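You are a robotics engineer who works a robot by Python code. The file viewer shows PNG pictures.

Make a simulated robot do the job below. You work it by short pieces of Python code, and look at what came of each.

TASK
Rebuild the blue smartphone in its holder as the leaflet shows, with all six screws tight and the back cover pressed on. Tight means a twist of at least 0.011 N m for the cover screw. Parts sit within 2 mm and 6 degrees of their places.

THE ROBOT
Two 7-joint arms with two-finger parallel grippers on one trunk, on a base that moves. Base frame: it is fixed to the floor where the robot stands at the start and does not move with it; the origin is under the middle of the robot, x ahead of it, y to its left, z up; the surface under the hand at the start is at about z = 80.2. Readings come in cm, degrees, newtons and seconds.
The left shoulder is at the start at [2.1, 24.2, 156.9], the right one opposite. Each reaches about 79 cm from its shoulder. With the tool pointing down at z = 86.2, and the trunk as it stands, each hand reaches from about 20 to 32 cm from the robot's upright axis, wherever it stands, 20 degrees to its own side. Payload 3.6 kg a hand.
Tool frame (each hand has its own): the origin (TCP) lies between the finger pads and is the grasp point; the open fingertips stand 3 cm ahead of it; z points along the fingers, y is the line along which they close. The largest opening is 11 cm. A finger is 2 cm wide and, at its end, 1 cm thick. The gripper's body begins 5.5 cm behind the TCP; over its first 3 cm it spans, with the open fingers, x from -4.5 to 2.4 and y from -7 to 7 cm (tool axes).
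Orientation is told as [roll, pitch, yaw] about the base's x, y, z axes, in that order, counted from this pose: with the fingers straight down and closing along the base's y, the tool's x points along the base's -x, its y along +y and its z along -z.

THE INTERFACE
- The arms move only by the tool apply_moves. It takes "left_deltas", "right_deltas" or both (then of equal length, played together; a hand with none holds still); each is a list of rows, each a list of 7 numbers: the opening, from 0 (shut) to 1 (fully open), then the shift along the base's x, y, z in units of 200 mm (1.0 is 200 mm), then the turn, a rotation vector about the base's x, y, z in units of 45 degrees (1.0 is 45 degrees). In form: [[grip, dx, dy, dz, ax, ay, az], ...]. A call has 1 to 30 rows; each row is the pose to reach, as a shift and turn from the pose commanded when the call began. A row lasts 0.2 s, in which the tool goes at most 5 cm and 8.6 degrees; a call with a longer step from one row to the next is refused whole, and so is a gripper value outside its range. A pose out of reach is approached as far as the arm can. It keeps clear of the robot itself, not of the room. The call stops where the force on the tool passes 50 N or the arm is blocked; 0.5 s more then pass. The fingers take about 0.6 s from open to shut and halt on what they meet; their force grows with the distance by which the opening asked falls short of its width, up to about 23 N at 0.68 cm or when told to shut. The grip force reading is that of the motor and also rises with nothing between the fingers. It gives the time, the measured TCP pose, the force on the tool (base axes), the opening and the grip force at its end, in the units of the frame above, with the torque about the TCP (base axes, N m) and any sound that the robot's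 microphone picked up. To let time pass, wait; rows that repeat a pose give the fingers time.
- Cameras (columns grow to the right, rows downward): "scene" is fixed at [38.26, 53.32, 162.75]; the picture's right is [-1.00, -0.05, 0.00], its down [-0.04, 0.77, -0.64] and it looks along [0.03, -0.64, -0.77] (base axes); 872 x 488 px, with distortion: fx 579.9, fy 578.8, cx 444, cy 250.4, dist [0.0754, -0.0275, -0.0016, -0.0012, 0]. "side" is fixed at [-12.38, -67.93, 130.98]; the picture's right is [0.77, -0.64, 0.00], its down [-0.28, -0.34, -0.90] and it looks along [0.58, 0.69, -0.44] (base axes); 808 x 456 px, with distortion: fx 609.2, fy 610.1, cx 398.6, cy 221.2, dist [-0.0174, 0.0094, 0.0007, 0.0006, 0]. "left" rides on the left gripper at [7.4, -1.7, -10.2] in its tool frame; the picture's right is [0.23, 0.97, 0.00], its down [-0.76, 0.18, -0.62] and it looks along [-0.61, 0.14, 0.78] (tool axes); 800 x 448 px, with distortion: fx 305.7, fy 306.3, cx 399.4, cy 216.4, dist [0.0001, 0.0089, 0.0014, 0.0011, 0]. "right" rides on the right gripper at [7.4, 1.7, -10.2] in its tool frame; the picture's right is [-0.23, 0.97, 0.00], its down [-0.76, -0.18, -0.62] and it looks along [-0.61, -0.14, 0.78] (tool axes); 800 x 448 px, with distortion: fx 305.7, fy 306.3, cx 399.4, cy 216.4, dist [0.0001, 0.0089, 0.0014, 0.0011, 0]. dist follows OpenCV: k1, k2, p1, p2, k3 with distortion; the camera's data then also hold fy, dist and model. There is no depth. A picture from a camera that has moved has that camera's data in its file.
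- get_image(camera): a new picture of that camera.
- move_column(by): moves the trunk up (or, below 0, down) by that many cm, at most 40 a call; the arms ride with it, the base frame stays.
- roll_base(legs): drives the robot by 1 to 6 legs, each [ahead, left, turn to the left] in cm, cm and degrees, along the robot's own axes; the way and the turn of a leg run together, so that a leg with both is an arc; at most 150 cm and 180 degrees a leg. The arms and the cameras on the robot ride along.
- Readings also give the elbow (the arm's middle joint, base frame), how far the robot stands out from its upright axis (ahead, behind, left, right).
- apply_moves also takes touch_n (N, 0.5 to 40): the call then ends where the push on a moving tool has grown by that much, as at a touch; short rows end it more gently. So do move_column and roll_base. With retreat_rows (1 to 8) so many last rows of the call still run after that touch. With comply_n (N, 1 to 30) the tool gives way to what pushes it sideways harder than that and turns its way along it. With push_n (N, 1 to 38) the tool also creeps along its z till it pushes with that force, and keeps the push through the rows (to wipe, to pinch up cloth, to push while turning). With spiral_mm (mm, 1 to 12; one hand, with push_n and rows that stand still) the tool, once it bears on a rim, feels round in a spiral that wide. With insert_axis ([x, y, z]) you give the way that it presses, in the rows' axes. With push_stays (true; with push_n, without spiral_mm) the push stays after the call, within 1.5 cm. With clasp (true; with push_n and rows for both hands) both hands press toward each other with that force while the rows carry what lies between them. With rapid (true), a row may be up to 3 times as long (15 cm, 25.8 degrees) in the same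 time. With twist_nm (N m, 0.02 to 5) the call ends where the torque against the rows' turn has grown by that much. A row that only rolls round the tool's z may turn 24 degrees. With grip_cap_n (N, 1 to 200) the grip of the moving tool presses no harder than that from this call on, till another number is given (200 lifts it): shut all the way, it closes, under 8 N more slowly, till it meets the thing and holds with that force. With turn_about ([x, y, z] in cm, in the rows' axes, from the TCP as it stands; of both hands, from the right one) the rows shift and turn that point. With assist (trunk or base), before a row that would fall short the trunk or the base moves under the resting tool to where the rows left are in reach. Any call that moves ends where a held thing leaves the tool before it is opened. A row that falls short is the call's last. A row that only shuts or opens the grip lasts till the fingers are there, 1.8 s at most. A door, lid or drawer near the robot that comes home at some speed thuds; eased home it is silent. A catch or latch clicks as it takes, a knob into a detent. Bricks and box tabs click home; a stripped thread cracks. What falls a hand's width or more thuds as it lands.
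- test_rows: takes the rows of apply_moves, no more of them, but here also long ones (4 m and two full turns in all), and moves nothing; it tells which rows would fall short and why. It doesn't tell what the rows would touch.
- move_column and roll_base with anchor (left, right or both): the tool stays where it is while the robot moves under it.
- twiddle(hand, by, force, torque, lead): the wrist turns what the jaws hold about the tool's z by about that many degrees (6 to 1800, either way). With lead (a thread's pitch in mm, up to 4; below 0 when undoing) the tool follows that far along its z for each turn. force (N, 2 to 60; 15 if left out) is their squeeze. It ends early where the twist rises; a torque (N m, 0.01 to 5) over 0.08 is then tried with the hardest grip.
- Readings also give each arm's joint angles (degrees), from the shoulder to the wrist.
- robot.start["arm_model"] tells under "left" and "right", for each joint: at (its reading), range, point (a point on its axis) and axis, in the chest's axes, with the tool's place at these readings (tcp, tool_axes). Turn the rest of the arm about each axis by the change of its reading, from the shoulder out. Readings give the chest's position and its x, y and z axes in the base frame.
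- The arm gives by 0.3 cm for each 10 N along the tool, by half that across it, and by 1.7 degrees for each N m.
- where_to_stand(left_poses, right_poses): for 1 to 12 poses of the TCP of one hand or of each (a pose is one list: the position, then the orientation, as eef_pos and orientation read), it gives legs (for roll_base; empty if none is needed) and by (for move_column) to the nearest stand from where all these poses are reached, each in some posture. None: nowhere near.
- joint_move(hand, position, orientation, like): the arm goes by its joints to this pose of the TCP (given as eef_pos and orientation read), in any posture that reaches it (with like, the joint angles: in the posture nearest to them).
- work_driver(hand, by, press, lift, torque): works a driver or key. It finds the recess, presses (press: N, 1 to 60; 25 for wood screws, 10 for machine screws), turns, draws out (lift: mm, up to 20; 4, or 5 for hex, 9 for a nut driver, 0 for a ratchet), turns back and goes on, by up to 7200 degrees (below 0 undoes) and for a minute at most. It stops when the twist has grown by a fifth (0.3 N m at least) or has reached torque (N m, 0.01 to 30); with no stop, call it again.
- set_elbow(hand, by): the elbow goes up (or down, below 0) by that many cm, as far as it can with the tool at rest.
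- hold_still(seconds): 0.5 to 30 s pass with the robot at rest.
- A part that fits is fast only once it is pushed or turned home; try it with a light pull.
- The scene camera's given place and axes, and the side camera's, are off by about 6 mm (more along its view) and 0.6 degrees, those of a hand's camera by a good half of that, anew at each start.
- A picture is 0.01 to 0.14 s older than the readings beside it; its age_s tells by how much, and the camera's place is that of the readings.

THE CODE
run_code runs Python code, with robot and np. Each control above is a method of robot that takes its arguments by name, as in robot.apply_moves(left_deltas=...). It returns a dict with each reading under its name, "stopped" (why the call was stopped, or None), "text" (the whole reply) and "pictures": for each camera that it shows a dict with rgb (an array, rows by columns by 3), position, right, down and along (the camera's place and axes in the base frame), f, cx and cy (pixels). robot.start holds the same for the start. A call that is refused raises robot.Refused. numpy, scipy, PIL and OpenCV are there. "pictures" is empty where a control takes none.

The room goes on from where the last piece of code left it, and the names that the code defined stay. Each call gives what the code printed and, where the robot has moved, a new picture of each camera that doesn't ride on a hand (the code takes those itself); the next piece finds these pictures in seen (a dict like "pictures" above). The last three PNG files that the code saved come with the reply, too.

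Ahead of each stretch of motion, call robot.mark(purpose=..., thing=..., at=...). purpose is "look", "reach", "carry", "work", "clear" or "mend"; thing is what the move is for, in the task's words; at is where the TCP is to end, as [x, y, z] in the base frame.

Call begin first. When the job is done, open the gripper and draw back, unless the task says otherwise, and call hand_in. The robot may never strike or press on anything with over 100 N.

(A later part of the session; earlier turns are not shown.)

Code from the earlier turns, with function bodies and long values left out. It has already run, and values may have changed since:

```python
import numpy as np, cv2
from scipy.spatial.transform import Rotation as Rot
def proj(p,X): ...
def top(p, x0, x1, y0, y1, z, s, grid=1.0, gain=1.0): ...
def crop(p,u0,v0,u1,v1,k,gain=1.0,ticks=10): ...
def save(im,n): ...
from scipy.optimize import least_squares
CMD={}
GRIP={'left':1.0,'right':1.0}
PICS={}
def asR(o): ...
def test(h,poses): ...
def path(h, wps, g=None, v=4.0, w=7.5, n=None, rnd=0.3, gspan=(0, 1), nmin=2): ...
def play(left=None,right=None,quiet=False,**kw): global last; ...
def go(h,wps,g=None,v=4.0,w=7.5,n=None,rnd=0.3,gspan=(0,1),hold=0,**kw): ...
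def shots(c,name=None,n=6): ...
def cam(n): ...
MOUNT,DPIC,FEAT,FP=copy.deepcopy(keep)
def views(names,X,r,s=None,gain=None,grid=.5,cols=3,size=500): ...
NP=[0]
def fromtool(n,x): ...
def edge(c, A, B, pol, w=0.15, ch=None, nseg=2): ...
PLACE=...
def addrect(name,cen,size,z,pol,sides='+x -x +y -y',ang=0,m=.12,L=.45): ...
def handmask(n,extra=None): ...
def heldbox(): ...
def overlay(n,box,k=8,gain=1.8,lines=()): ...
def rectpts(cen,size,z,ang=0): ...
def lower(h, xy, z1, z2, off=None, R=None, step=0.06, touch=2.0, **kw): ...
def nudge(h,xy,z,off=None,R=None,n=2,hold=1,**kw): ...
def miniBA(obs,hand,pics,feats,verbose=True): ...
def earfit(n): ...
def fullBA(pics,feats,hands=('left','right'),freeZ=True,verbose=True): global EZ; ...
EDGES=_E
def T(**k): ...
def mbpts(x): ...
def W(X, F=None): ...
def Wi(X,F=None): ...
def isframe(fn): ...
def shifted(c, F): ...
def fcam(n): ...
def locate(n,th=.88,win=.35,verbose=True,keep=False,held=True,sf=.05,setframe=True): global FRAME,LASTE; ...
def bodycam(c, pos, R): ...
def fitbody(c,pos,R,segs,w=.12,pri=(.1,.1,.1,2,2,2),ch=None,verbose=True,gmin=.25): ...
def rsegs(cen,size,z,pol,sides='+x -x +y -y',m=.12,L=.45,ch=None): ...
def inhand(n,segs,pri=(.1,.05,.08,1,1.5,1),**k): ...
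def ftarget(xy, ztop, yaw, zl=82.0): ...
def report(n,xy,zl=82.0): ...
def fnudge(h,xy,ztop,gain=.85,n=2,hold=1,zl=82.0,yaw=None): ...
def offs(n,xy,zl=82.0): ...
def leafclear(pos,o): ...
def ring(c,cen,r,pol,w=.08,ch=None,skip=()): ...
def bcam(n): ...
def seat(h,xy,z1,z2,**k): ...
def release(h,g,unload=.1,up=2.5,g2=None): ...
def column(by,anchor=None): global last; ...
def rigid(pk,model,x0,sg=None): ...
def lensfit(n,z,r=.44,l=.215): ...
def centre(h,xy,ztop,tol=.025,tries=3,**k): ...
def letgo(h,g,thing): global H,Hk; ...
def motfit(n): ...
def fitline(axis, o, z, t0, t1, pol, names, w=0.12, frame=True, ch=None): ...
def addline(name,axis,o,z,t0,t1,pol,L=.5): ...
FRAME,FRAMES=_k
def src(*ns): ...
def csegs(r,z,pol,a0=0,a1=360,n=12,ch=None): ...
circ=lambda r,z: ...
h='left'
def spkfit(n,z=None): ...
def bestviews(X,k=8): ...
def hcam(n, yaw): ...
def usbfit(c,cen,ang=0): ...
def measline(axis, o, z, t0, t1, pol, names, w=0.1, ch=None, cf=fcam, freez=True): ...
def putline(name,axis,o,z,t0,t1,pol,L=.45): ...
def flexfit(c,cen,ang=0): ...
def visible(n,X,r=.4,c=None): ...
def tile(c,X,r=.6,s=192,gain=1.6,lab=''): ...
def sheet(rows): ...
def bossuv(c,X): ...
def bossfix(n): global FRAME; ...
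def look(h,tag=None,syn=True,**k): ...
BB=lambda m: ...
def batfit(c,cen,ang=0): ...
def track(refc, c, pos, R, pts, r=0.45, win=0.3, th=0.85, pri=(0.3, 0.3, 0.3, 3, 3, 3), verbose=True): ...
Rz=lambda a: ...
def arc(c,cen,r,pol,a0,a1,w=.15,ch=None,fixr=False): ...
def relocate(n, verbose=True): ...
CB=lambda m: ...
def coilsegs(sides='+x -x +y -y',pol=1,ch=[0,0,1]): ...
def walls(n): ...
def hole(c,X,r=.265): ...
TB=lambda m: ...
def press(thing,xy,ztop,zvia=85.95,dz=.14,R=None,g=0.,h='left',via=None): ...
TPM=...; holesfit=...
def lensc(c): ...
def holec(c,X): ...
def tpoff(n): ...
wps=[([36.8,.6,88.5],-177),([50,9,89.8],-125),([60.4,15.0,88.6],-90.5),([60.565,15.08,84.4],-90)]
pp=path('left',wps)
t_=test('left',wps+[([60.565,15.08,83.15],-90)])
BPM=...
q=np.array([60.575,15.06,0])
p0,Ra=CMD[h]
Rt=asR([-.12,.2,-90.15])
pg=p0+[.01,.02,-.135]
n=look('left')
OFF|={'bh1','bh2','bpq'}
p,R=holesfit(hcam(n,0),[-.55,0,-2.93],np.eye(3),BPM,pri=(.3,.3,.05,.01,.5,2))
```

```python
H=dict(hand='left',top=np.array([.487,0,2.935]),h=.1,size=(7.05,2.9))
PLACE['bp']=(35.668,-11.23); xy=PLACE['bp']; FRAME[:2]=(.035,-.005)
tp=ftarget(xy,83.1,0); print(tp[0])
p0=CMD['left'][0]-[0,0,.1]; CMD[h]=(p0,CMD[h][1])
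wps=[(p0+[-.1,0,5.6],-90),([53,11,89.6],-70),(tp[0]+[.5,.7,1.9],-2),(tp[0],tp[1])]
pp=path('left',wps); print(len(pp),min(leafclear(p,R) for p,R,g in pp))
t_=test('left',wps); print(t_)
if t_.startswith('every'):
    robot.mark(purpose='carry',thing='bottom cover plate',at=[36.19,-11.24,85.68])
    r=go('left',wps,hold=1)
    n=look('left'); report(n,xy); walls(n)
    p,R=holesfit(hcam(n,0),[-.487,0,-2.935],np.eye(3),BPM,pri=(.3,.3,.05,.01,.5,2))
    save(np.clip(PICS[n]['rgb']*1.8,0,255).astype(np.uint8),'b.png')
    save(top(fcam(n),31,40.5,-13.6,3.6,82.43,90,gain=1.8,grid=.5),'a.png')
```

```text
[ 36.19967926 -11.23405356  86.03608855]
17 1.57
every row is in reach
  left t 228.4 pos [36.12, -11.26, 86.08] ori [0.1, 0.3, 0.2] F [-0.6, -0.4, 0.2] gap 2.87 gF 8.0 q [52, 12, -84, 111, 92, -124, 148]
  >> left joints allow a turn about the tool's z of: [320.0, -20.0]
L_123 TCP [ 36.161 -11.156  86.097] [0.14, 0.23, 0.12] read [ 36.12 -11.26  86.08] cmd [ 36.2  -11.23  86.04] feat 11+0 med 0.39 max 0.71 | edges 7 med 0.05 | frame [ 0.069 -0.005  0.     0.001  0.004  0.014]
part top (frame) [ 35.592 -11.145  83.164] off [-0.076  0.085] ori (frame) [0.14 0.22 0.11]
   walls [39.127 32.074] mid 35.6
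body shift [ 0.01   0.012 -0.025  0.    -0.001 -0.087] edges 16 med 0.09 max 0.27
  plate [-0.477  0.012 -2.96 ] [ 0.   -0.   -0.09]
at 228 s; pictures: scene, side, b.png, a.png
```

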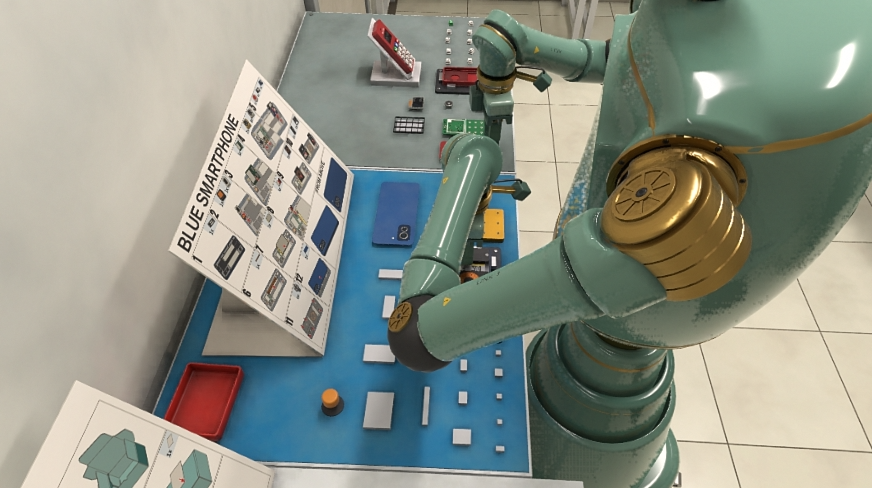

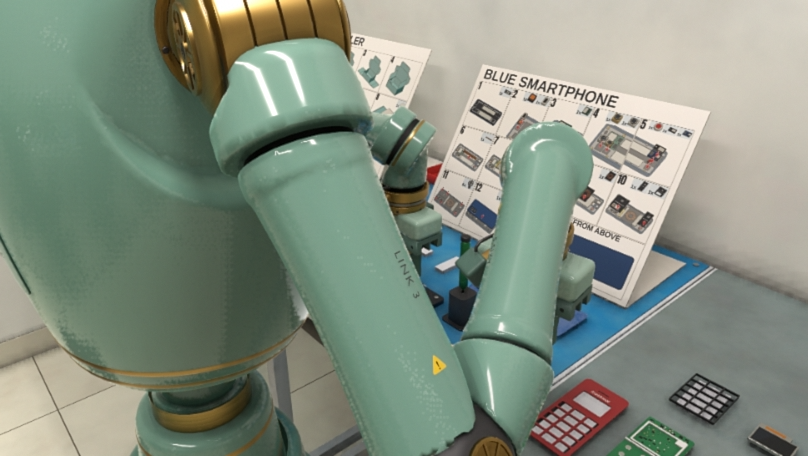

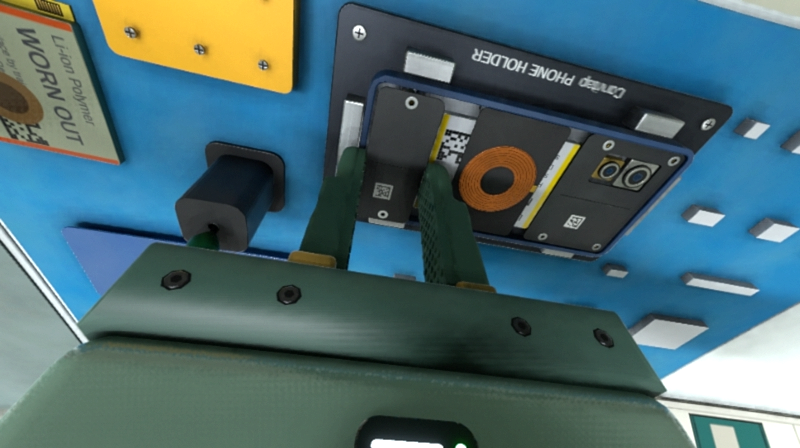

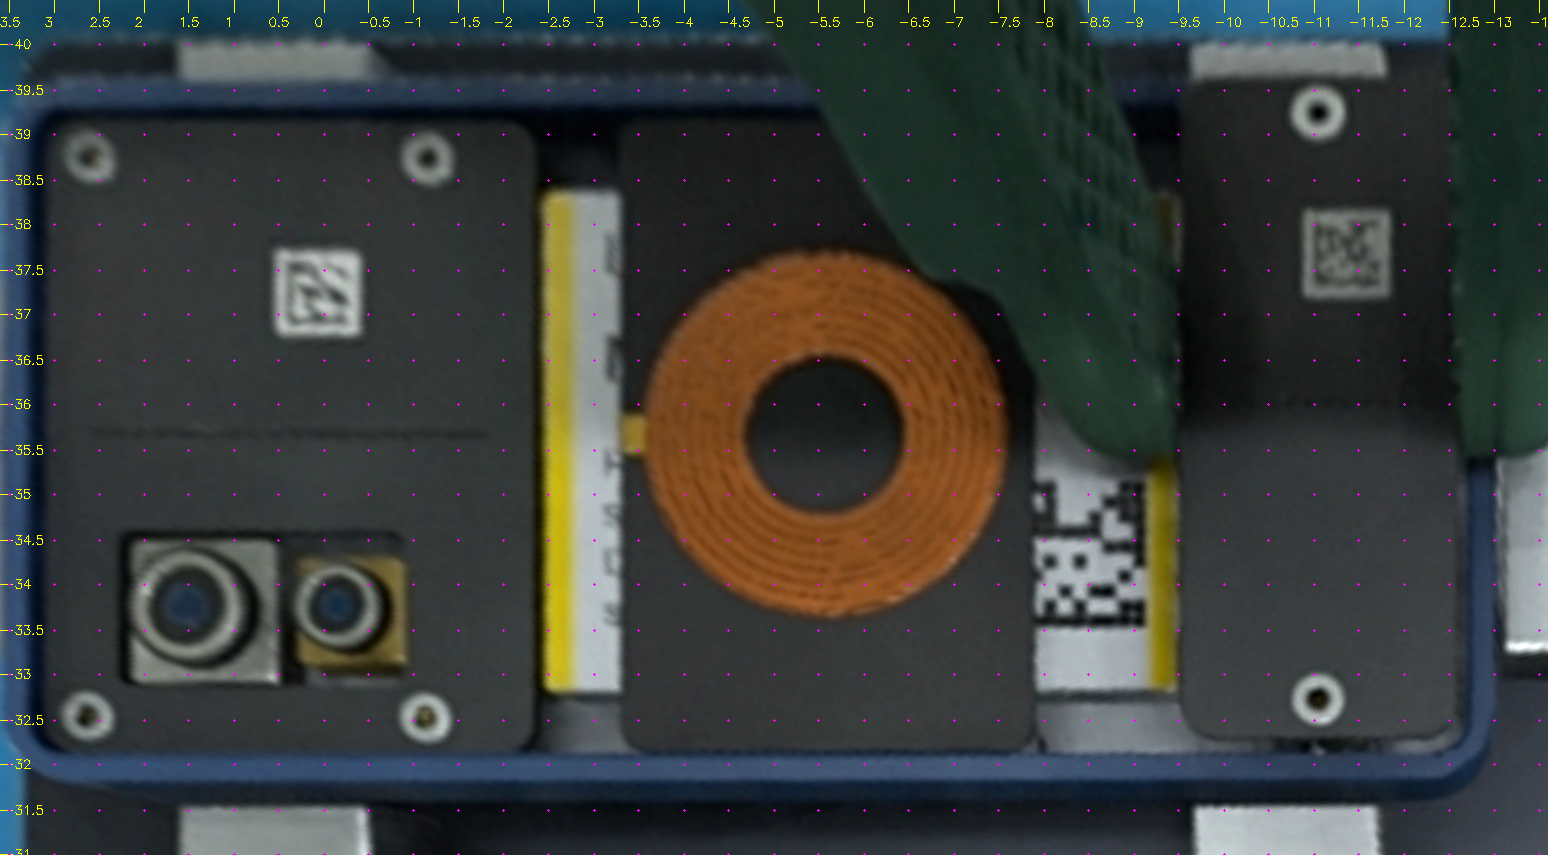

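```python
for m in ('L_105','L_110','L_111','L_107','L_115','L_118'):
    c=fcam(m); print(m,'coil',arc(c,[35.67,-5.62,82.51],1.995,-1,0,340,ch=[1,0,-1],w=.1)[0].round(3),arc(c,[35.67,-5.62,82.51],.88,1,0,340,ch=[1,0,-1],w=.1)[0].round(3),c['position'].round(1))
FRAMES[n]=np.array([.035,-.005,0,0,0,-.04]); FRAME=FRAMES[n].copy(); c=fcam(n)
print('coil',arc(c,[35.67,-5.62,82.51],1.995,-1,60,340,ch=[1,0,-1],w=.1)[0].round(3),arc(c,[35.67,-5.62,82.51],.88,1,0,340,ch=[1,0,-1],w=.1)[0].round(3))
print(lensc(c)); walls(n)
for X in TPM+[35.675,.705,82.43]: print(X,(hole(c,X)[0]-X).round(3))
for m in ('L_56','L_53','L_88',n):
    c=fcam(m); print(m,[round(edge(c,[x0,-12.72,82.62],[x0+.6,-12.72,82.62],-1,.12,[-1,0,1],1)[0][0][1],3) for x0 in (33,33.6,34.2)],[round(edge(c,[x0,-13.02,82.62],[x0+.6,-13.02,82.62],1,.12,[-1,0,1],1)[0][0][1],3) for x0 in (33,33.6,34.2)])
report(n,xy)
```

```text
L_105 coil [35.66  -5.629 82.51 ] [35.657 -5.629 82.51 ] [41.6 -9.8 95.5]
L_110 coil [35.655 -5.624 82.51 ] [35.653 -5.619 82.51 ] [43.3 -7.7 95.6]
L_111 coil [35.655 -5.611 82.51 ] [35.65  -5.609 82.51 ] [45.  -9.7 95.5]
L_107 coil [35.654 -5.64  82.51 ] [35.656 -5.637 82.51 ] [44.   3.2 95.5]
L_115 coil [35.661 -5.641 82.51 ] [35.663 -5.646 82.51 ] [43.4  1.9 96.2]
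L_118 coil [35.674 -5.661 82.51 ] [35.66  -5.659 82.51 ] [43.4  1.7 96. ]
coil [35.665 -5.614 82.51 ] [35.659 -5.609 82.51 ]
((array([33.73883321,  1.36208754, 82.58      ]), np.float64(0.42892986068156774), np.float64(0.015563392719716629)), (array([33.7478895 , -0.28057971, 82.58      ]), np.float64(0.315032435090399), np.float64(0.01646326052918884)))
   walls [39.145 32.103] mid 35.624
[38.775  2.58  82.43 ] [0.013 0.028 0.   ]
[38.775 -1.17  82.43 ] [-0.009  0.017  0.   ]
[32.575  2.58  82.43 ] [-0.004  0.043  0.   ]
[32.575 -1.17  82.43 ] [-0.025  0.037  0.   ]
L_56 [np.float64(-12.727), np.float64(-12.729), np.float64(-12.734)] [np.float64(-13.035), np.float64(-13.026), np.float64(-13.026)]
L_53 [np.float64(-12.727), np.float64(-12.726), np.float64(-12.725)] [np.float64(-13.038), np.float64(-13.032), np.float64(-13.026)]
L_88 [np.float64(-12.705), np.float64(-12.698), np.float64(-12.704)] [np.float64(-13.007), np.float64(-13.008), np.float64(-13.005)]
L_123 [np.float64(-12.712), np.float64(-12.709), np.float64(-12.707)] [np.float64(-13.017), np.float64(-13.018), np.float64(-13.002)]
part top (frame) [ 35.632 -11.145  83.164] off [-0.036  0.085] ori (frame) [0.14 0.23 0.16]
at 228 s; pictures: none, as the robot has not moved
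```

```python
H['top']=np.array([.481,.005,2.95]); PLACE['bp']=(35.658,-11.215); xy=PLACE['bp']
def fixframe(n,verbose=True):
    # shift this picture's frame estimate so that the latched coil sits at its known place
    global FRAME
    F=np.array([.035,-.005,0,0,0,-.04]); FRAMES[n]=F; c=fcam(n); e=[]
    for r_,pol in ((1.995,-1),(.88,1)):
        P_=[]
        for a in np.radians(np.arange(0,360,15)):
            nn=np.array([np.cos(a),np.sin(a),0]); d=np.array([nn[1],-nn[0],0]); m=np.array([35.657,-5.625,82.51])+nn*r_
            if visible(n,m,.15,c): P_.append((nn[:2],(edge(c,m-d*.08,m+d*.08,pol,.14,[1,0,-1],1)[0][0]-m)@nn))
        if len(P_)>8:
            A=np.array([[*a,1] for a,b in P_]); b=np.array([b for a,b in P_]); e.append(least_squares(lambda x:A@x-b,np.zeros(3),loss='soft_l1',f_scale=.01).x[:2])
    if e: F[:2]+=np.mean(e,0)
    FRAME=F.copy()
    if verbose: print('   frame',F[:2].round(3),len(e))
def look2(h,**k):
    NP[0]+=1; n=h[0].upper()+'_%d'%NP[0]; p=shots(h,n,2); p['hand']=h
    pose=locate(n,setframe=False)
    if k.get('syn',True): CMD[h]=pose
    fixframe(n); return n
OFF|=set(EDGES)|{k for k in FEAT if isframe(k)}
fixframe(n); report(n,xy)
p0,Ra=CMD[h]; o=offs(n,xy); Rt=Rot.from_rotvec(np.radians([-.05,-.15,-.1])).as_matrix()@Ra
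r=go(h,[(p0+[-.7*o[0],-.7*o[1],-.36],Rt)],n=3,hold=2)
n=look2('left'); report(n,xy); walls(n)
```

```text
frame [0.041 0.007] 2
part top (frame) [ 35.632 -11.152  83.149] off [-0.026  0.063] ori (frame) [0.14 0.23 0.16]
  left t 229.5 pos [36.19, -11.22, 85.71] ori [0.1, 0.3, 0.1] F [-0.1, 0.6, 0.3] gap 2.87 gF 7.8 q [52, 12, -84, 110, 91, -123, 147]
  >> left_mean force: [0.11, 0.26, -0.06]
  >> right_mean force: [-0.08, 0.01, -0.08]
  >> left joints allow a turn about the tool's z of: [320.0, -20.0]
L_124 TCP [ 36.211 -11.19   85.71 ] [0.18, 0.26, 0.03] read [ 36.19 -11.22  85.71] cmd [ 36.18 -11.2   85.74] feat 11+0 med 0.43 max 0.65
   frame [ 0.04 -0.  ] 2
part top (frame) [ 35.681 -11.176  82.762] off [0.023 0.039] ori (frame) [0.18 0.26 0.07]
   walls [39.149 32.104] mid 35.627
at 230 s; pictures: scene, side
```

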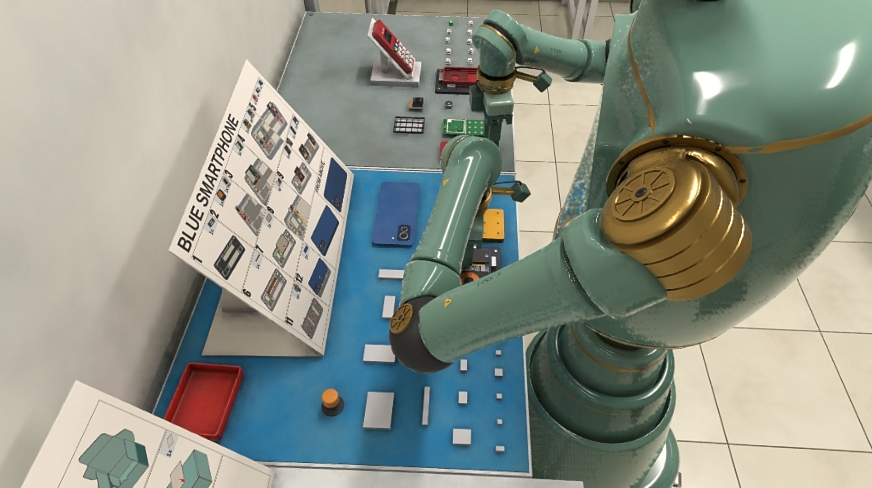

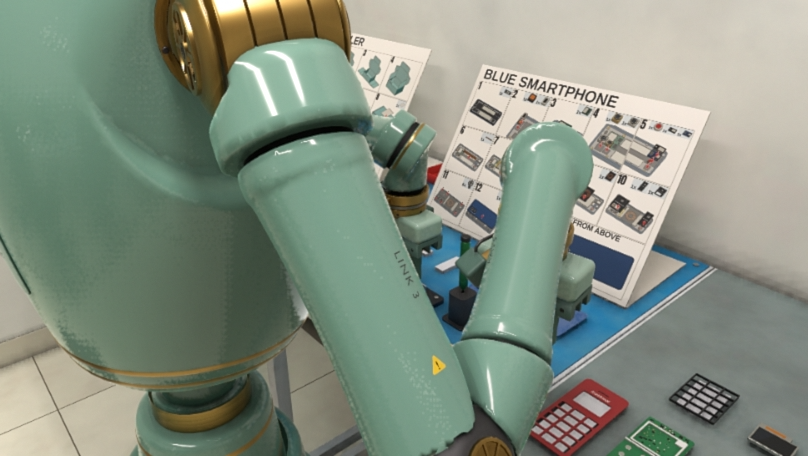

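```python
p0,Ra=CMD[h]
robot.mark(purpose='clear',thing='bottom cover plate',at=list(p0+[0,0,.3]))
r=play(left=[(p0+[-.01,-.01,0],Ra,.295),(p0+[-.01,-.01,0],Ra,.295),(p0+[-.01,0,.1],Ra,.295),(p0+[-.01,0,.3],Ra,.295)]); Hk=H; H={}
n=look2('left')
p,R=holesfit(fcam(n),[35.66,-11.2,82.43],np.eye(3),BPM,pri=(.3,.3,.05,.01,2,2))
for X in BPM+[35.658,-11.247,82.43]: print(X,(hole(fcam(n),X)[0]-X).round(3))
save(top(fcam(n),31,40.5,-13.6,-7,82.43,110,gain=1.8,grid=.5),'a.png')
```

```text
left t 231.3 pos [36.19, -11.25, 85.95] ori [0.0, -0.1, 0.0] F [1.0, 0.2, 0.8] gap 3.26 gF 0.0 q [52, 12, -84, 110, 91, -124, 148]
  >> left joints allow a turn about the tool's z of: [320.0, -20.0]
L_125 TCP [ 36.199 -11.192  85.943] [0.13, -0.12, -0.04] read [ 36.19 -11.25  85.95] cmd [ 36.2  -11.19  86.01] feat 12+0 med 0.49 max 1.08
   frame [ 0.039 -0.018] 2
body shift [ 0.019  0.037 -0.014  0.    -0.263  0.069] edges 16 med 0.08 max 0.37
  plate [ 35.679 -11.163  82.416] [-0.   -0.26  0.07]
[ 38.758 -11.247  82.43 ] [0.022 0.087 0.   ]
[ 32.558 -11.247  82.43 ] [0.013 0.077 0.   ]
at 231 s; pictures: scene, side, a.png
```

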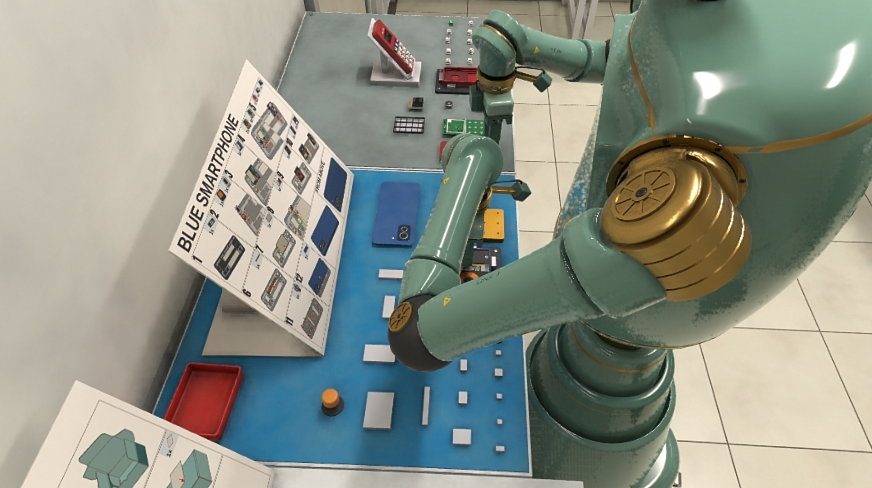

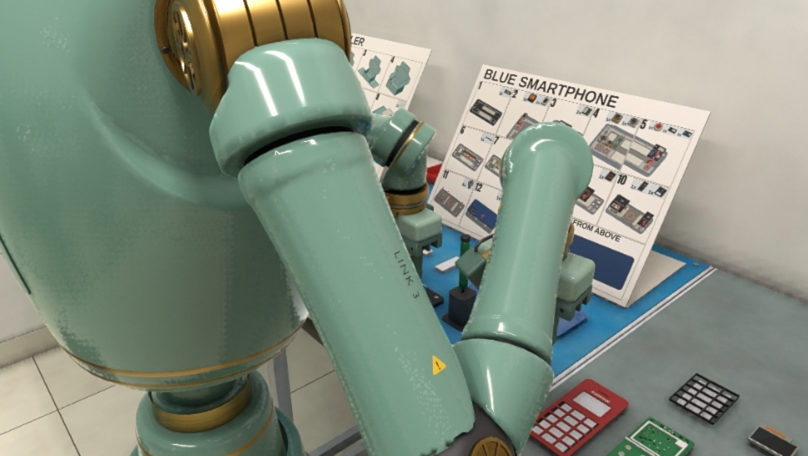

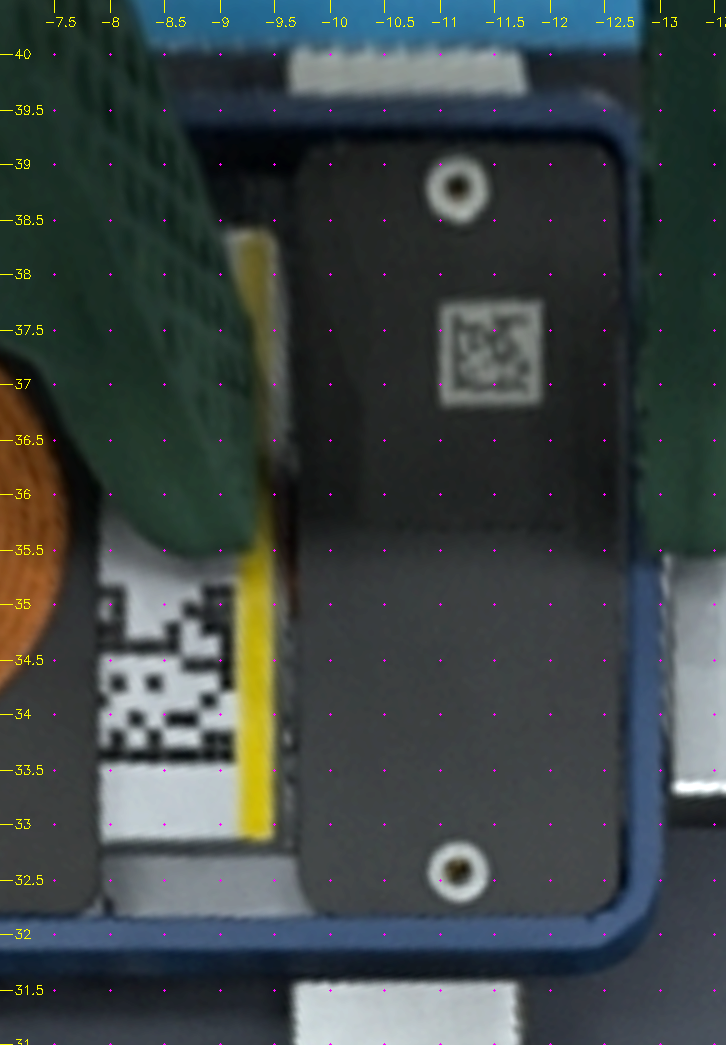

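```python
p0,Ra=CMD[h]
robot.mark(purpose='work',thing='bottom cover plate',at=[35.72,-11.2,85.33])
q=np.array([35.72,-11.12,0])
rows=[(np.array([36.,-11.15,86.0]),Ra,0.),(q+[0,0,85.95],Ra,0.),(q+[0,0,85.8],Ra,0.),(q+[0,0,85.6],Ra,0.),(q+[0,0,85.47],Ra,0.),(q+[0,-.03,85.39],Ra,0.)]+[(q+[0,-.07,85.33],Ra,0.)]*3
r=play(left=rows,grip_cap_n=12)
n=look2('left',syn=False)
for X in BPM+[35.658,-11.247,82.43]: print(X,(hole(fcam(n),X)[0]-X).round(3))
save(top(fcam(n),31,40.5,-13.6,-7,82.43,110,gain=1.8,grid=.5),'a.png')
```

```text
left t 233.2 pos [35.68, -11.28, 85.46] ori [0.1, 0.0, 0.0] F [0.1, 0.4, 1.7] gap 0.02 gF 0.0 q [52, 12, -85, 110, 90, -123, 148]
  >> left_mean force: [-1.04, 0.2, 1.07]
  >> right_mean force: [-0.34, -0.22, 0.51]
  >> left joints allow a turn about the tool's z of: [320.0, -20.0]
  >> heard: snap
L_126 TCP [ 35.736 -11.116  85.492] [0.2, -0.04, -0.06] read [ 35.68 -11.28  85.46] cmd [ 35.72 -11.19  85.33] feat 13+0 med 0.36 max 1.01
   frame [ 0.034 -0.024] 2
[ 38.758 -11.247  82.43 ] [ 0.091 -0.011  0.   ]
[ 32.558 -11.247  82.43 ] [0.005 0.034 0.   ]
at 233 s; pictures: scene, side, a.png
```

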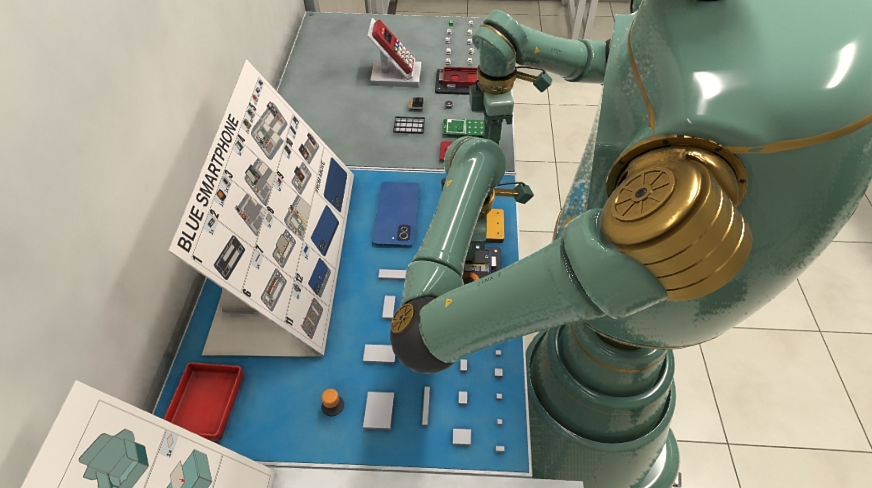

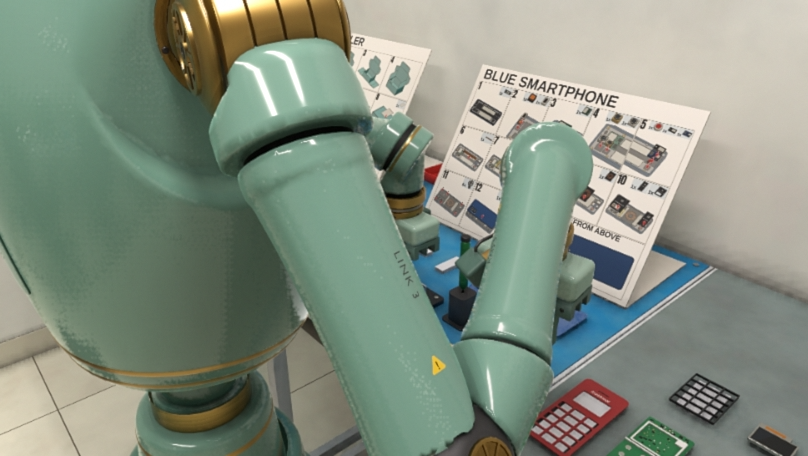

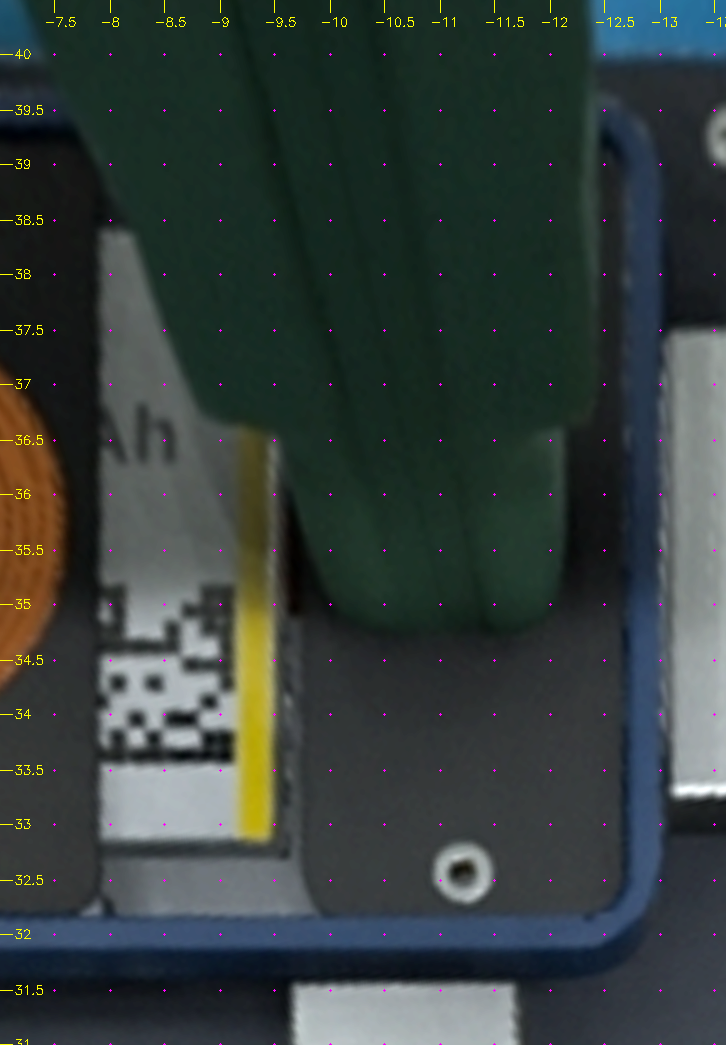

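```python
shots('scene','S6',6); shots('side','D6',6)
def cropat(m,X,w,hh,k,gain=1.5):
    u,v=proj(cam(m),X).astype(int); u=int(np.clip(u,w,PICS[m]['rgb'].shape[1]-w)); v=int(np.clip(v,hh,PICS[m]['rgb'].shape[0]-hh)); return crop(PICS[m],u-w,v-hh,u+w,v+hh,k,gain=gain)
save(np.hstack([cropat('S5',[40.48,-19.08,87],25,38,12,1.1),cropat('D6',[40.48,-19.08,87],30,57,8,1.2)]),'a.png')
ims=[]
for m in ('L_123','L_53','L_99','L_105','L_69','L_48'):
    ims.append(cropat(m,[33.03,-17.75,81.4],20,20,12))
save(sheet([ims[:3],ims[3:]]),'b.png')
ims=[cropat(m,[40.48,-19.08,86.5],70,60,4,2) for m in ('L_53','L_83','L_99','L_105','L_111','L_112')]
save(sheet([ims[:3],ims[3:]]),'c.png')
print({k:FEAT[k]['X'].round(3) for k in FEAT if k[0]=='s' and k[1:].isdigit()})
```

```text
{'s1': array([ 30.418, -22.935,  81.46 ]), 's2': array([ 30.418, -20.319,  81.46 ]), 's3': array([ 30.402, -17.728,  81.46 ]), 's4': array([ 33.027, -22.942,  81.46 ]), 's5': array([ 33.029, -20.346,  81.463]), 's6': array([ 33.031, -17.74 ,  81.464])}
at 233 s; pictures: a.png, b.png, c.png
```

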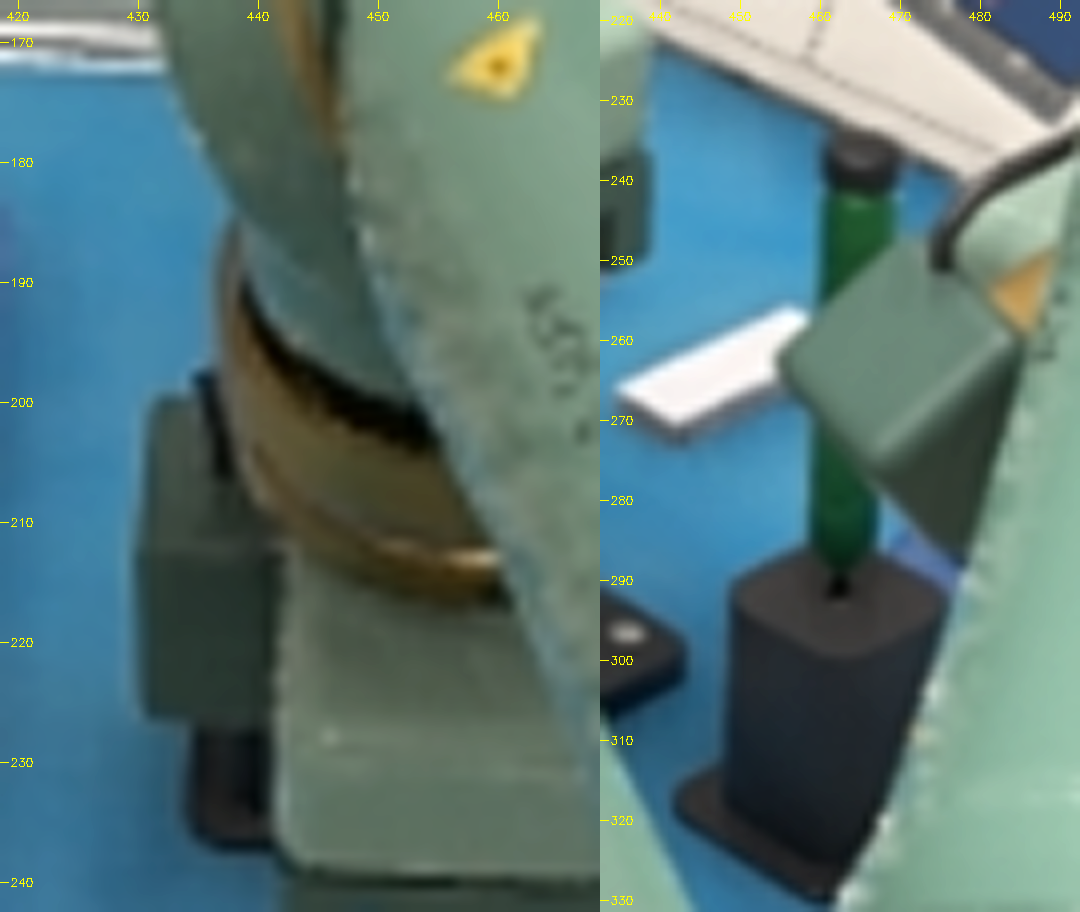

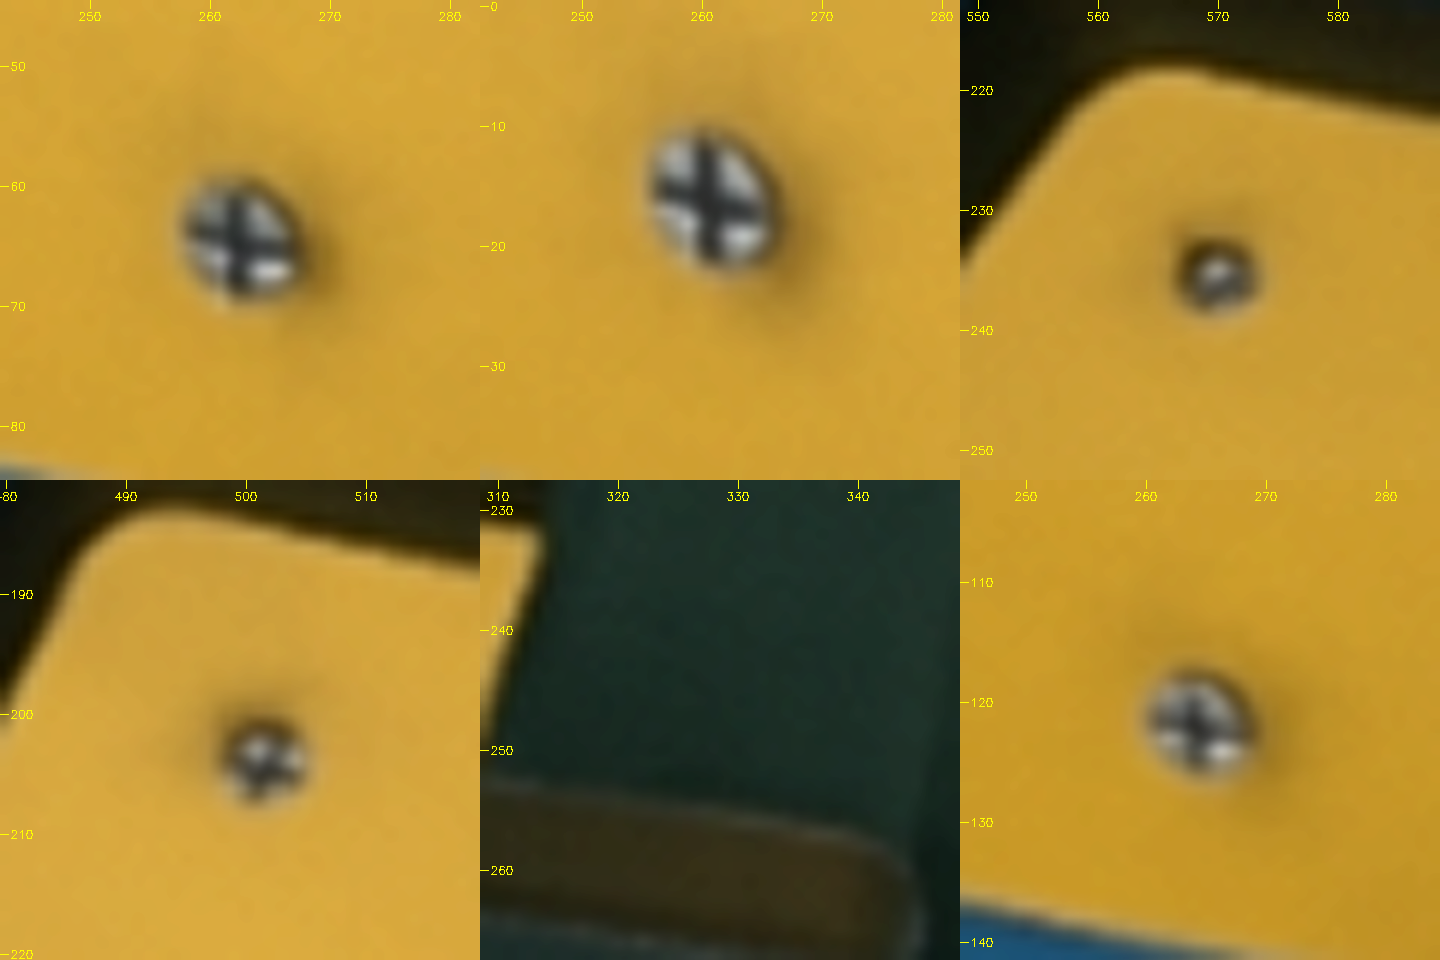

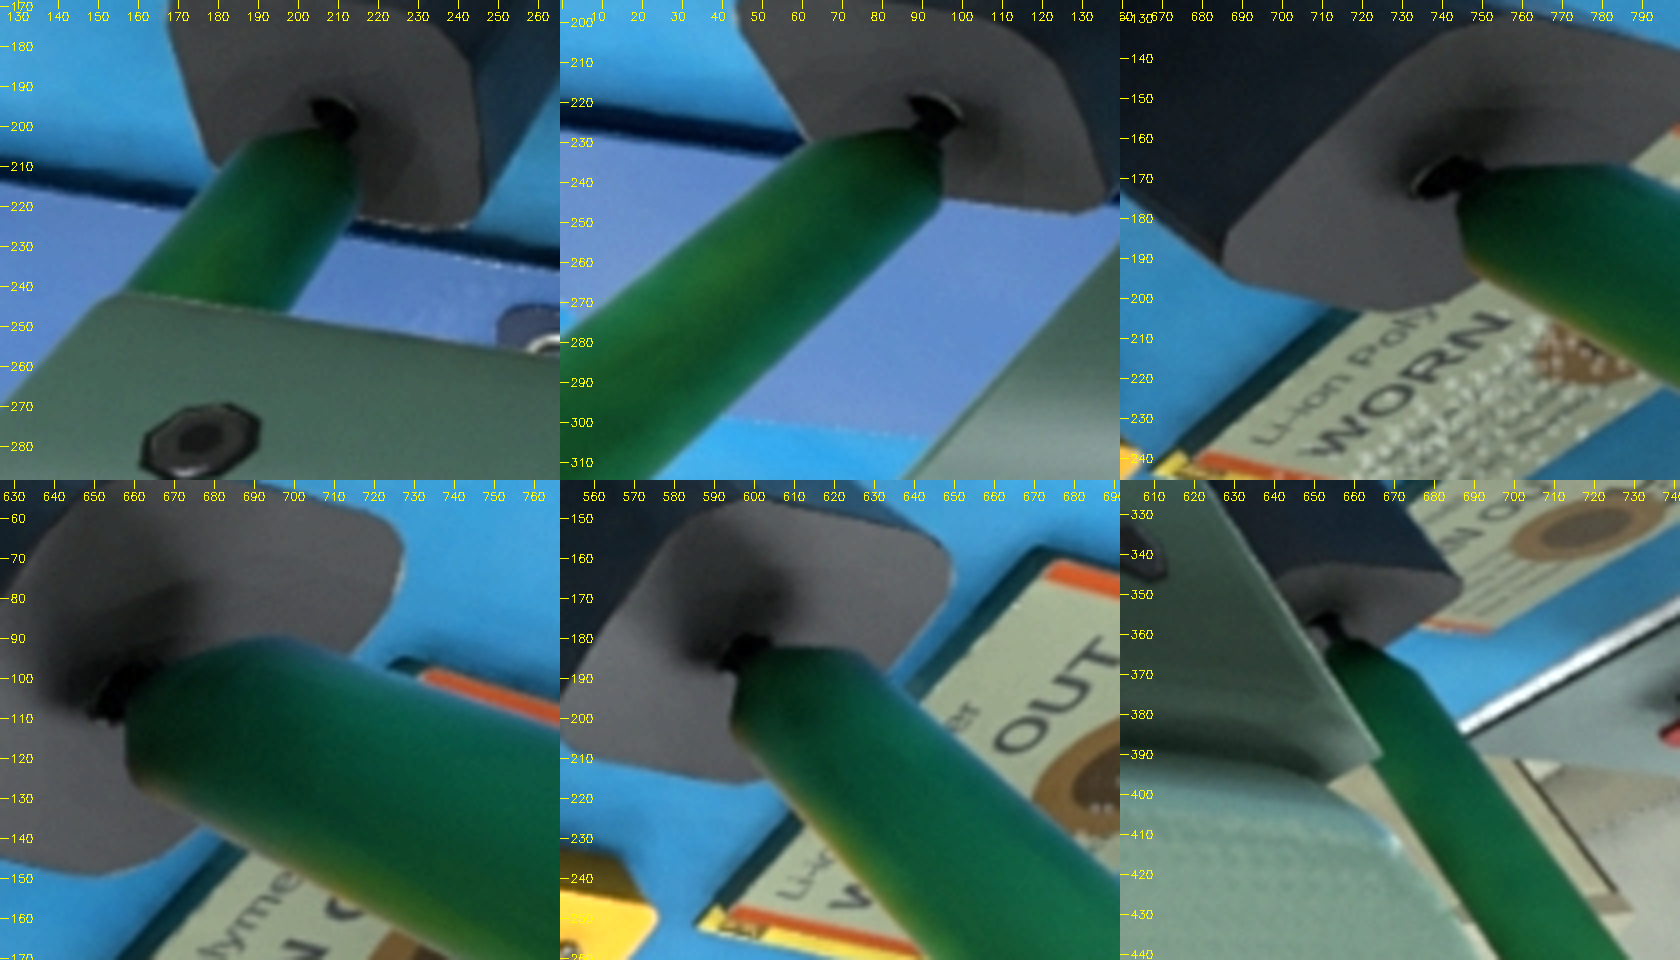

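```python
T(_S=(0,0)) if False else None
pk={'L_53':(209.5,197.5),'L_83':(93.5,224),'L_99':(741.5,170.5),'L_105':(657.5,103.5),'L_111':(598,184.5),'D6':(462.3,291.3)}
X=T(**pk)
pts=[(40.48,-19.08,90.5),(40.48,-19.08,97),(30.4,-22.9,91),(30.4,-17.7,91),(32.6,-11.25,92),(38.8,-11.25,92),(38.8,2.6,92),(32.6,2.6,92)]
for hh,yaws in (('left',(0,-60,-120,-179)),('right',(10,60,100,170,-50))):
    for yw in yaws:
        pre=[(CMD[hh][0]+[0,0,8],CMD[hh][1])]
        t_=test(hh,pre+[(np.array(p),yw) for p in pts]); print(hh,yw,t_[:260])
print(robot.start['arm_model']['right'])
```

```text
[ 40.17 -19.32  84.78] [[-0.3, 0.9], [-0.2, -0.9], [-0.1, 0.1], [-0.4, 0.4], [0.3, -0.7], [-0.1, -0.1]]
left 0 left hand would fall short: row 6, 9 (row 6: the arm would meet the robot's body; short by 2.7 cm and 0.0 degrees; the last pose is in reach with the trunk moved by 5.0 cm; with assist the robot looks for a place from which the rows are in reach)
left -60 left hand would fall short: row 5, 6 (row 5: the arm would meet the robot's body; short by 1.9 cm and 0.0 degrees; another posture of the arm reaches the last pose; with assist the robot looks for a place from which the rows are in reach)
left -120 every row is in reach
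left -179 every row is in reach
right 10 right hand would fall short: row 1, 2, 3, 4, 5, 6, 7, 8, 9 (row 1: joint 5, 6 at its end (1 is at the shoulder); short by 3.1 cm and 0.0 degrees; no clear posture reaches the last pose from here; it does with the base -10.0 cm ahead and 0.0 to the left and the
right 60 right hand would fall short: row 1, 2, 3, 4, 5, 6, 7, 8, 9 (row 1: joint 5, 6 at its end (1 is at the shoulder); short by 3.1 cm and 0.0 degrees; no clear posture reaches the last pose from here; it does with the base -10.0 cm ahead and 0.0 to the left and the
right 100 right hand would fall short: row 1, 2, 3, 4, 5, 6, 7, 8, 9 (row 1: joint 5, 6 at its end (1 is at the shoulder); short by 3.1 cm and 0.0 degrees; no clear posture reaches the last pose from here; it does with the base -7.1 cm ahead and 7.1 to the left and the 
right 170 right hand would fall short: row 1, 2, 3, 4, 5, 6, 7, 8, 9 (row 1: joint 5, 6 at its end (1 is at the shoulder); short by 3.1 cm and 0.0 degrees; the last pose is in reach with the trunk moved by -5.0 cm; with assist the robot looks for a place from which the 
right -50 right hand would fall short: row 1, 2, 3, 4, 5, 6, 7, 8, 9 (row 1: joint 5, 6 at its end (1 is at the shoulder); short by 3.1 cm and 0.0 degrees; no clear posture reaches the last pose from here; it does with the base -10.0 cm ahead and 0.0 to the left and the
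{'at': [7.46, -6.05, 17.8, 94.5, 128.78, 123.84, 118.43], 'range': [[-66.0, 170.0], [-23.0, 147.0], [-147.0, 147.0], [2.0, 144.0], [-164.0, 164.0], [-164.0, 164.0], [-172.0, 172.0]], 'point': [[1.95, -17.36, 0.03], [1.95, -24.16, 0.03], [3.16, -23.17, -9.2], [8.76, -21.76, -30.47], [17.97, -24.39, -31.75], [36.28, -30.49, -28.44], [36.29, -30.49, -33.94]], 'axis': [[0.0, -1.0, 0.0001], [-0.9915, 0.0, -0.1302], [0.1294, 0.1054, -0.986], [-0.2901, -0.9468, -0.1393], [0.9351, -0.3114, 0.1691], [0.7624, 0.4126, -0.4985], [0.002, 0.0005, -1.0]], 'slides': [False, False, False, False, False, False, False], 'tcp': [36.32, -30.48, -47.44], 'tool_axes': [[-1.0, -0.0002, -0.002], [-0.0002, 1.0, 0.0005], [0.002, 0.0005, -1.0]]}
at 233 s; pictures: scene, side
```

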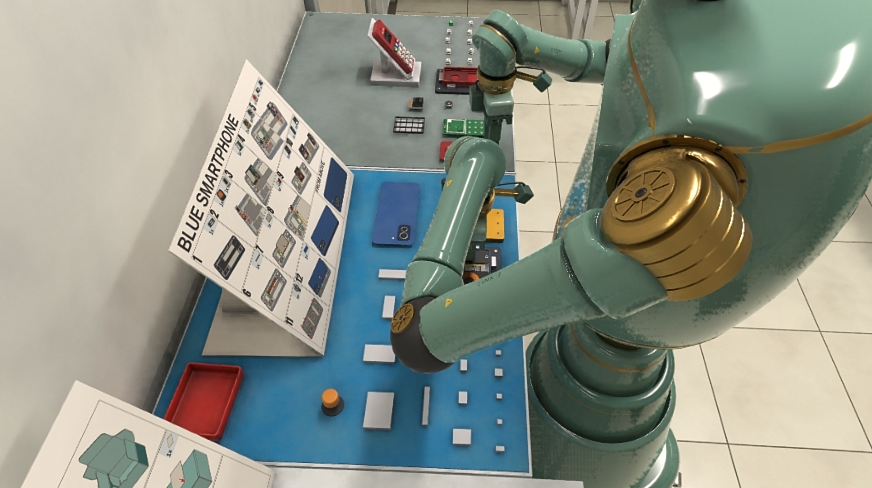

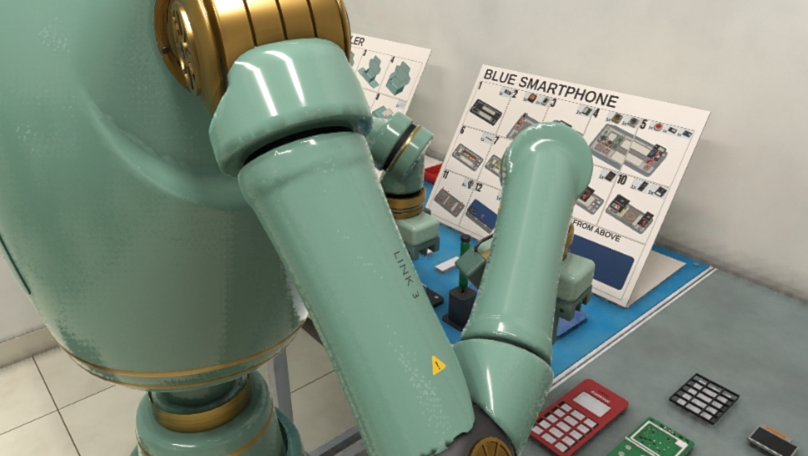

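```python
for n in ['go','path','play','test','column','look','look2','cam','hcam','fcam','tcp_of','intool','fromtool','T','shots','crop','cropat','save','asR','Rz','bodycam']:
    try:
        print(src(n) or '')
    except Exception as e:
        print(n,'ERR',e)
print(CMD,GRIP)
```

```text
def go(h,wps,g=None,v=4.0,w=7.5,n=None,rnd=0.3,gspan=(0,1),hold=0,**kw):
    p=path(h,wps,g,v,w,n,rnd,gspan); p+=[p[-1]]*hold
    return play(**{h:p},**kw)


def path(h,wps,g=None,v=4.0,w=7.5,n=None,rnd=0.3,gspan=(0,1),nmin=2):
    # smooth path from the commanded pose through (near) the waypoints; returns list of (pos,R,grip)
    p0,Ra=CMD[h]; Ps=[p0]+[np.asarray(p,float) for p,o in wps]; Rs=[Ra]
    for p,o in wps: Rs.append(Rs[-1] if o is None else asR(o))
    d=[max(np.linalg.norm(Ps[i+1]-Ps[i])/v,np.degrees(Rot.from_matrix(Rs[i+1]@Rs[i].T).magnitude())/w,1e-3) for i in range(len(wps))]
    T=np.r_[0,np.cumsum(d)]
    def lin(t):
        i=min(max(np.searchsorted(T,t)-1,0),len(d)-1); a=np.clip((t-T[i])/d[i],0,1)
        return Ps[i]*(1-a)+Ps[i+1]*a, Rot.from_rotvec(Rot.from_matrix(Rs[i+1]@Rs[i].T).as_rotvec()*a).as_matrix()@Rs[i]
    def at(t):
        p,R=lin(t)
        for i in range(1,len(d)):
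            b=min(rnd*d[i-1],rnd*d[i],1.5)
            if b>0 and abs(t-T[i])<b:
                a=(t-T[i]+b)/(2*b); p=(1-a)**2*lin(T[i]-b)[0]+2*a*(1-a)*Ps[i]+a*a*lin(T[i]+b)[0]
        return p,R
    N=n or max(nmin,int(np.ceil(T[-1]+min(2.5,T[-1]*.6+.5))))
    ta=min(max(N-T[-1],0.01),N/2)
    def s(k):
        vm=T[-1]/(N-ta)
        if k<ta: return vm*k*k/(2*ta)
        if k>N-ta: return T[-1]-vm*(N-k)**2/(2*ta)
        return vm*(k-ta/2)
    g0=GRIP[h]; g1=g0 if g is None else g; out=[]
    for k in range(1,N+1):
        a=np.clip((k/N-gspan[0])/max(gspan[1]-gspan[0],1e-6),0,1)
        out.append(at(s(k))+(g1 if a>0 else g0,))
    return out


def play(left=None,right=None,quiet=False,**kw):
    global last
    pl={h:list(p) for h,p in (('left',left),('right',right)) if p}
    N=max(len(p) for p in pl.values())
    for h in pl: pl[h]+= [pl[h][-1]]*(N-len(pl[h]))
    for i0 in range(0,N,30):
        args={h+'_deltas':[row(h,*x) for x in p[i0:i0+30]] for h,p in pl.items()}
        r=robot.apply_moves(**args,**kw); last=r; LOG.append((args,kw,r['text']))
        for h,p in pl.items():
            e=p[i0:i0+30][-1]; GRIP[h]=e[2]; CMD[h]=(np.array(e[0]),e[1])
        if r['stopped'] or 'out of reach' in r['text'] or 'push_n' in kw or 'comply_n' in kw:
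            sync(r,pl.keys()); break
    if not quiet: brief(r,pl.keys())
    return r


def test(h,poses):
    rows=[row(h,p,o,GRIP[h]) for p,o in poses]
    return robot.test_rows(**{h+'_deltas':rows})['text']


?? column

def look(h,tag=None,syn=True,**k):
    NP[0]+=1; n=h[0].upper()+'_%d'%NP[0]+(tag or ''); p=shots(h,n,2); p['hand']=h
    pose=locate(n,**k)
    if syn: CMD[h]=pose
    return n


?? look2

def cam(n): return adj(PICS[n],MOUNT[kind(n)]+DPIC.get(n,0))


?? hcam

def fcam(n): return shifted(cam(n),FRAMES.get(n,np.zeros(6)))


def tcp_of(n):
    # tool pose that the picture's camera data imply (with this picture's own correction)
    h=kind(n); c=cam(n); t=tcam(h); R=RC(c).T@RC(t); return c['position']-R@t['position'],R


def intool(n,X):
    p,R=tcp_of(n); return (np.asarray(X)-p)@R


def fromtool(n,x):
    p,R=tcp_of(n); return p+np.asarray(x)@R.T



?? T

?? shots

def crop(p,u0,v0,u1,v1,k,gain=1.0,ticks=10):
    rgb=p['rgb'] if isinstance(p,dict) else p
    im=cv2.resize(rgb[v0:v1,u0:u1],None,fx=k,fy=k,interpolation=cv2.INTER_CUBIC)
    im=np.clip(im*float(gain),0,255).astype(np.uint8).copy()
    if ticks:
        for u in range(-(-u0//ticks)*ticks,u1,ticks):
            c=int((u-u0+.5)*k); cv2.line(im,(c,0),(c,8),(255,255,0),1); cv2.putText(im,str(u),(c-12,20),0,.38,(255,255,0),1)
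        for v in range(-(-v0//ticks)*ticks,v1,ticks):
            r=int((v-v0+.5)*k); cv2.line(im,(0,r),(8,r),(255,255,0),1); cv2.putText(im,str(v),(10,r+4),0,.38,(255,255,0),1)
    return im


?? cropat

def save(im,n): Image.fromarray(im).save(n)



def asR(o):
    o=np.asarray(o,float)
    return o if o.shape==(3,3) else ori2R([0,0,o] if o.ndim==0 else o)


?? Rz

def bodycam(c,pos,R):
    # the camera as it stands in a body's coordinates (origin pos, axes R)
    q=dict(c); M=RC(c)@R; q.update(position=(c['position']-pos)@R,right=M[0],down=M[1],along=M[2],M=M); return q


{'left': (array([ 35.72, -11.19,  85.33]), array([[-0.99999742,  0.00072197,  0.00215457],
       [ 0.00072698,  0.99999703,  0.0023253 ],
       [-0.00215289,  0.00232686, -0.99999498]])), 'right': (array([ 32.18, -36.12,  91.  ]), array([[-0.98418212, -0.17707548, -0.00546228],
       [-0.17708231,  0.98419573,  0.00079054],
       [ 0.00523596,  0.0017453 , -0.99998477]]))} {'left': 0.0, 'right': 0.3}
at 233 s; pictures: none, as the robot has not moved
```

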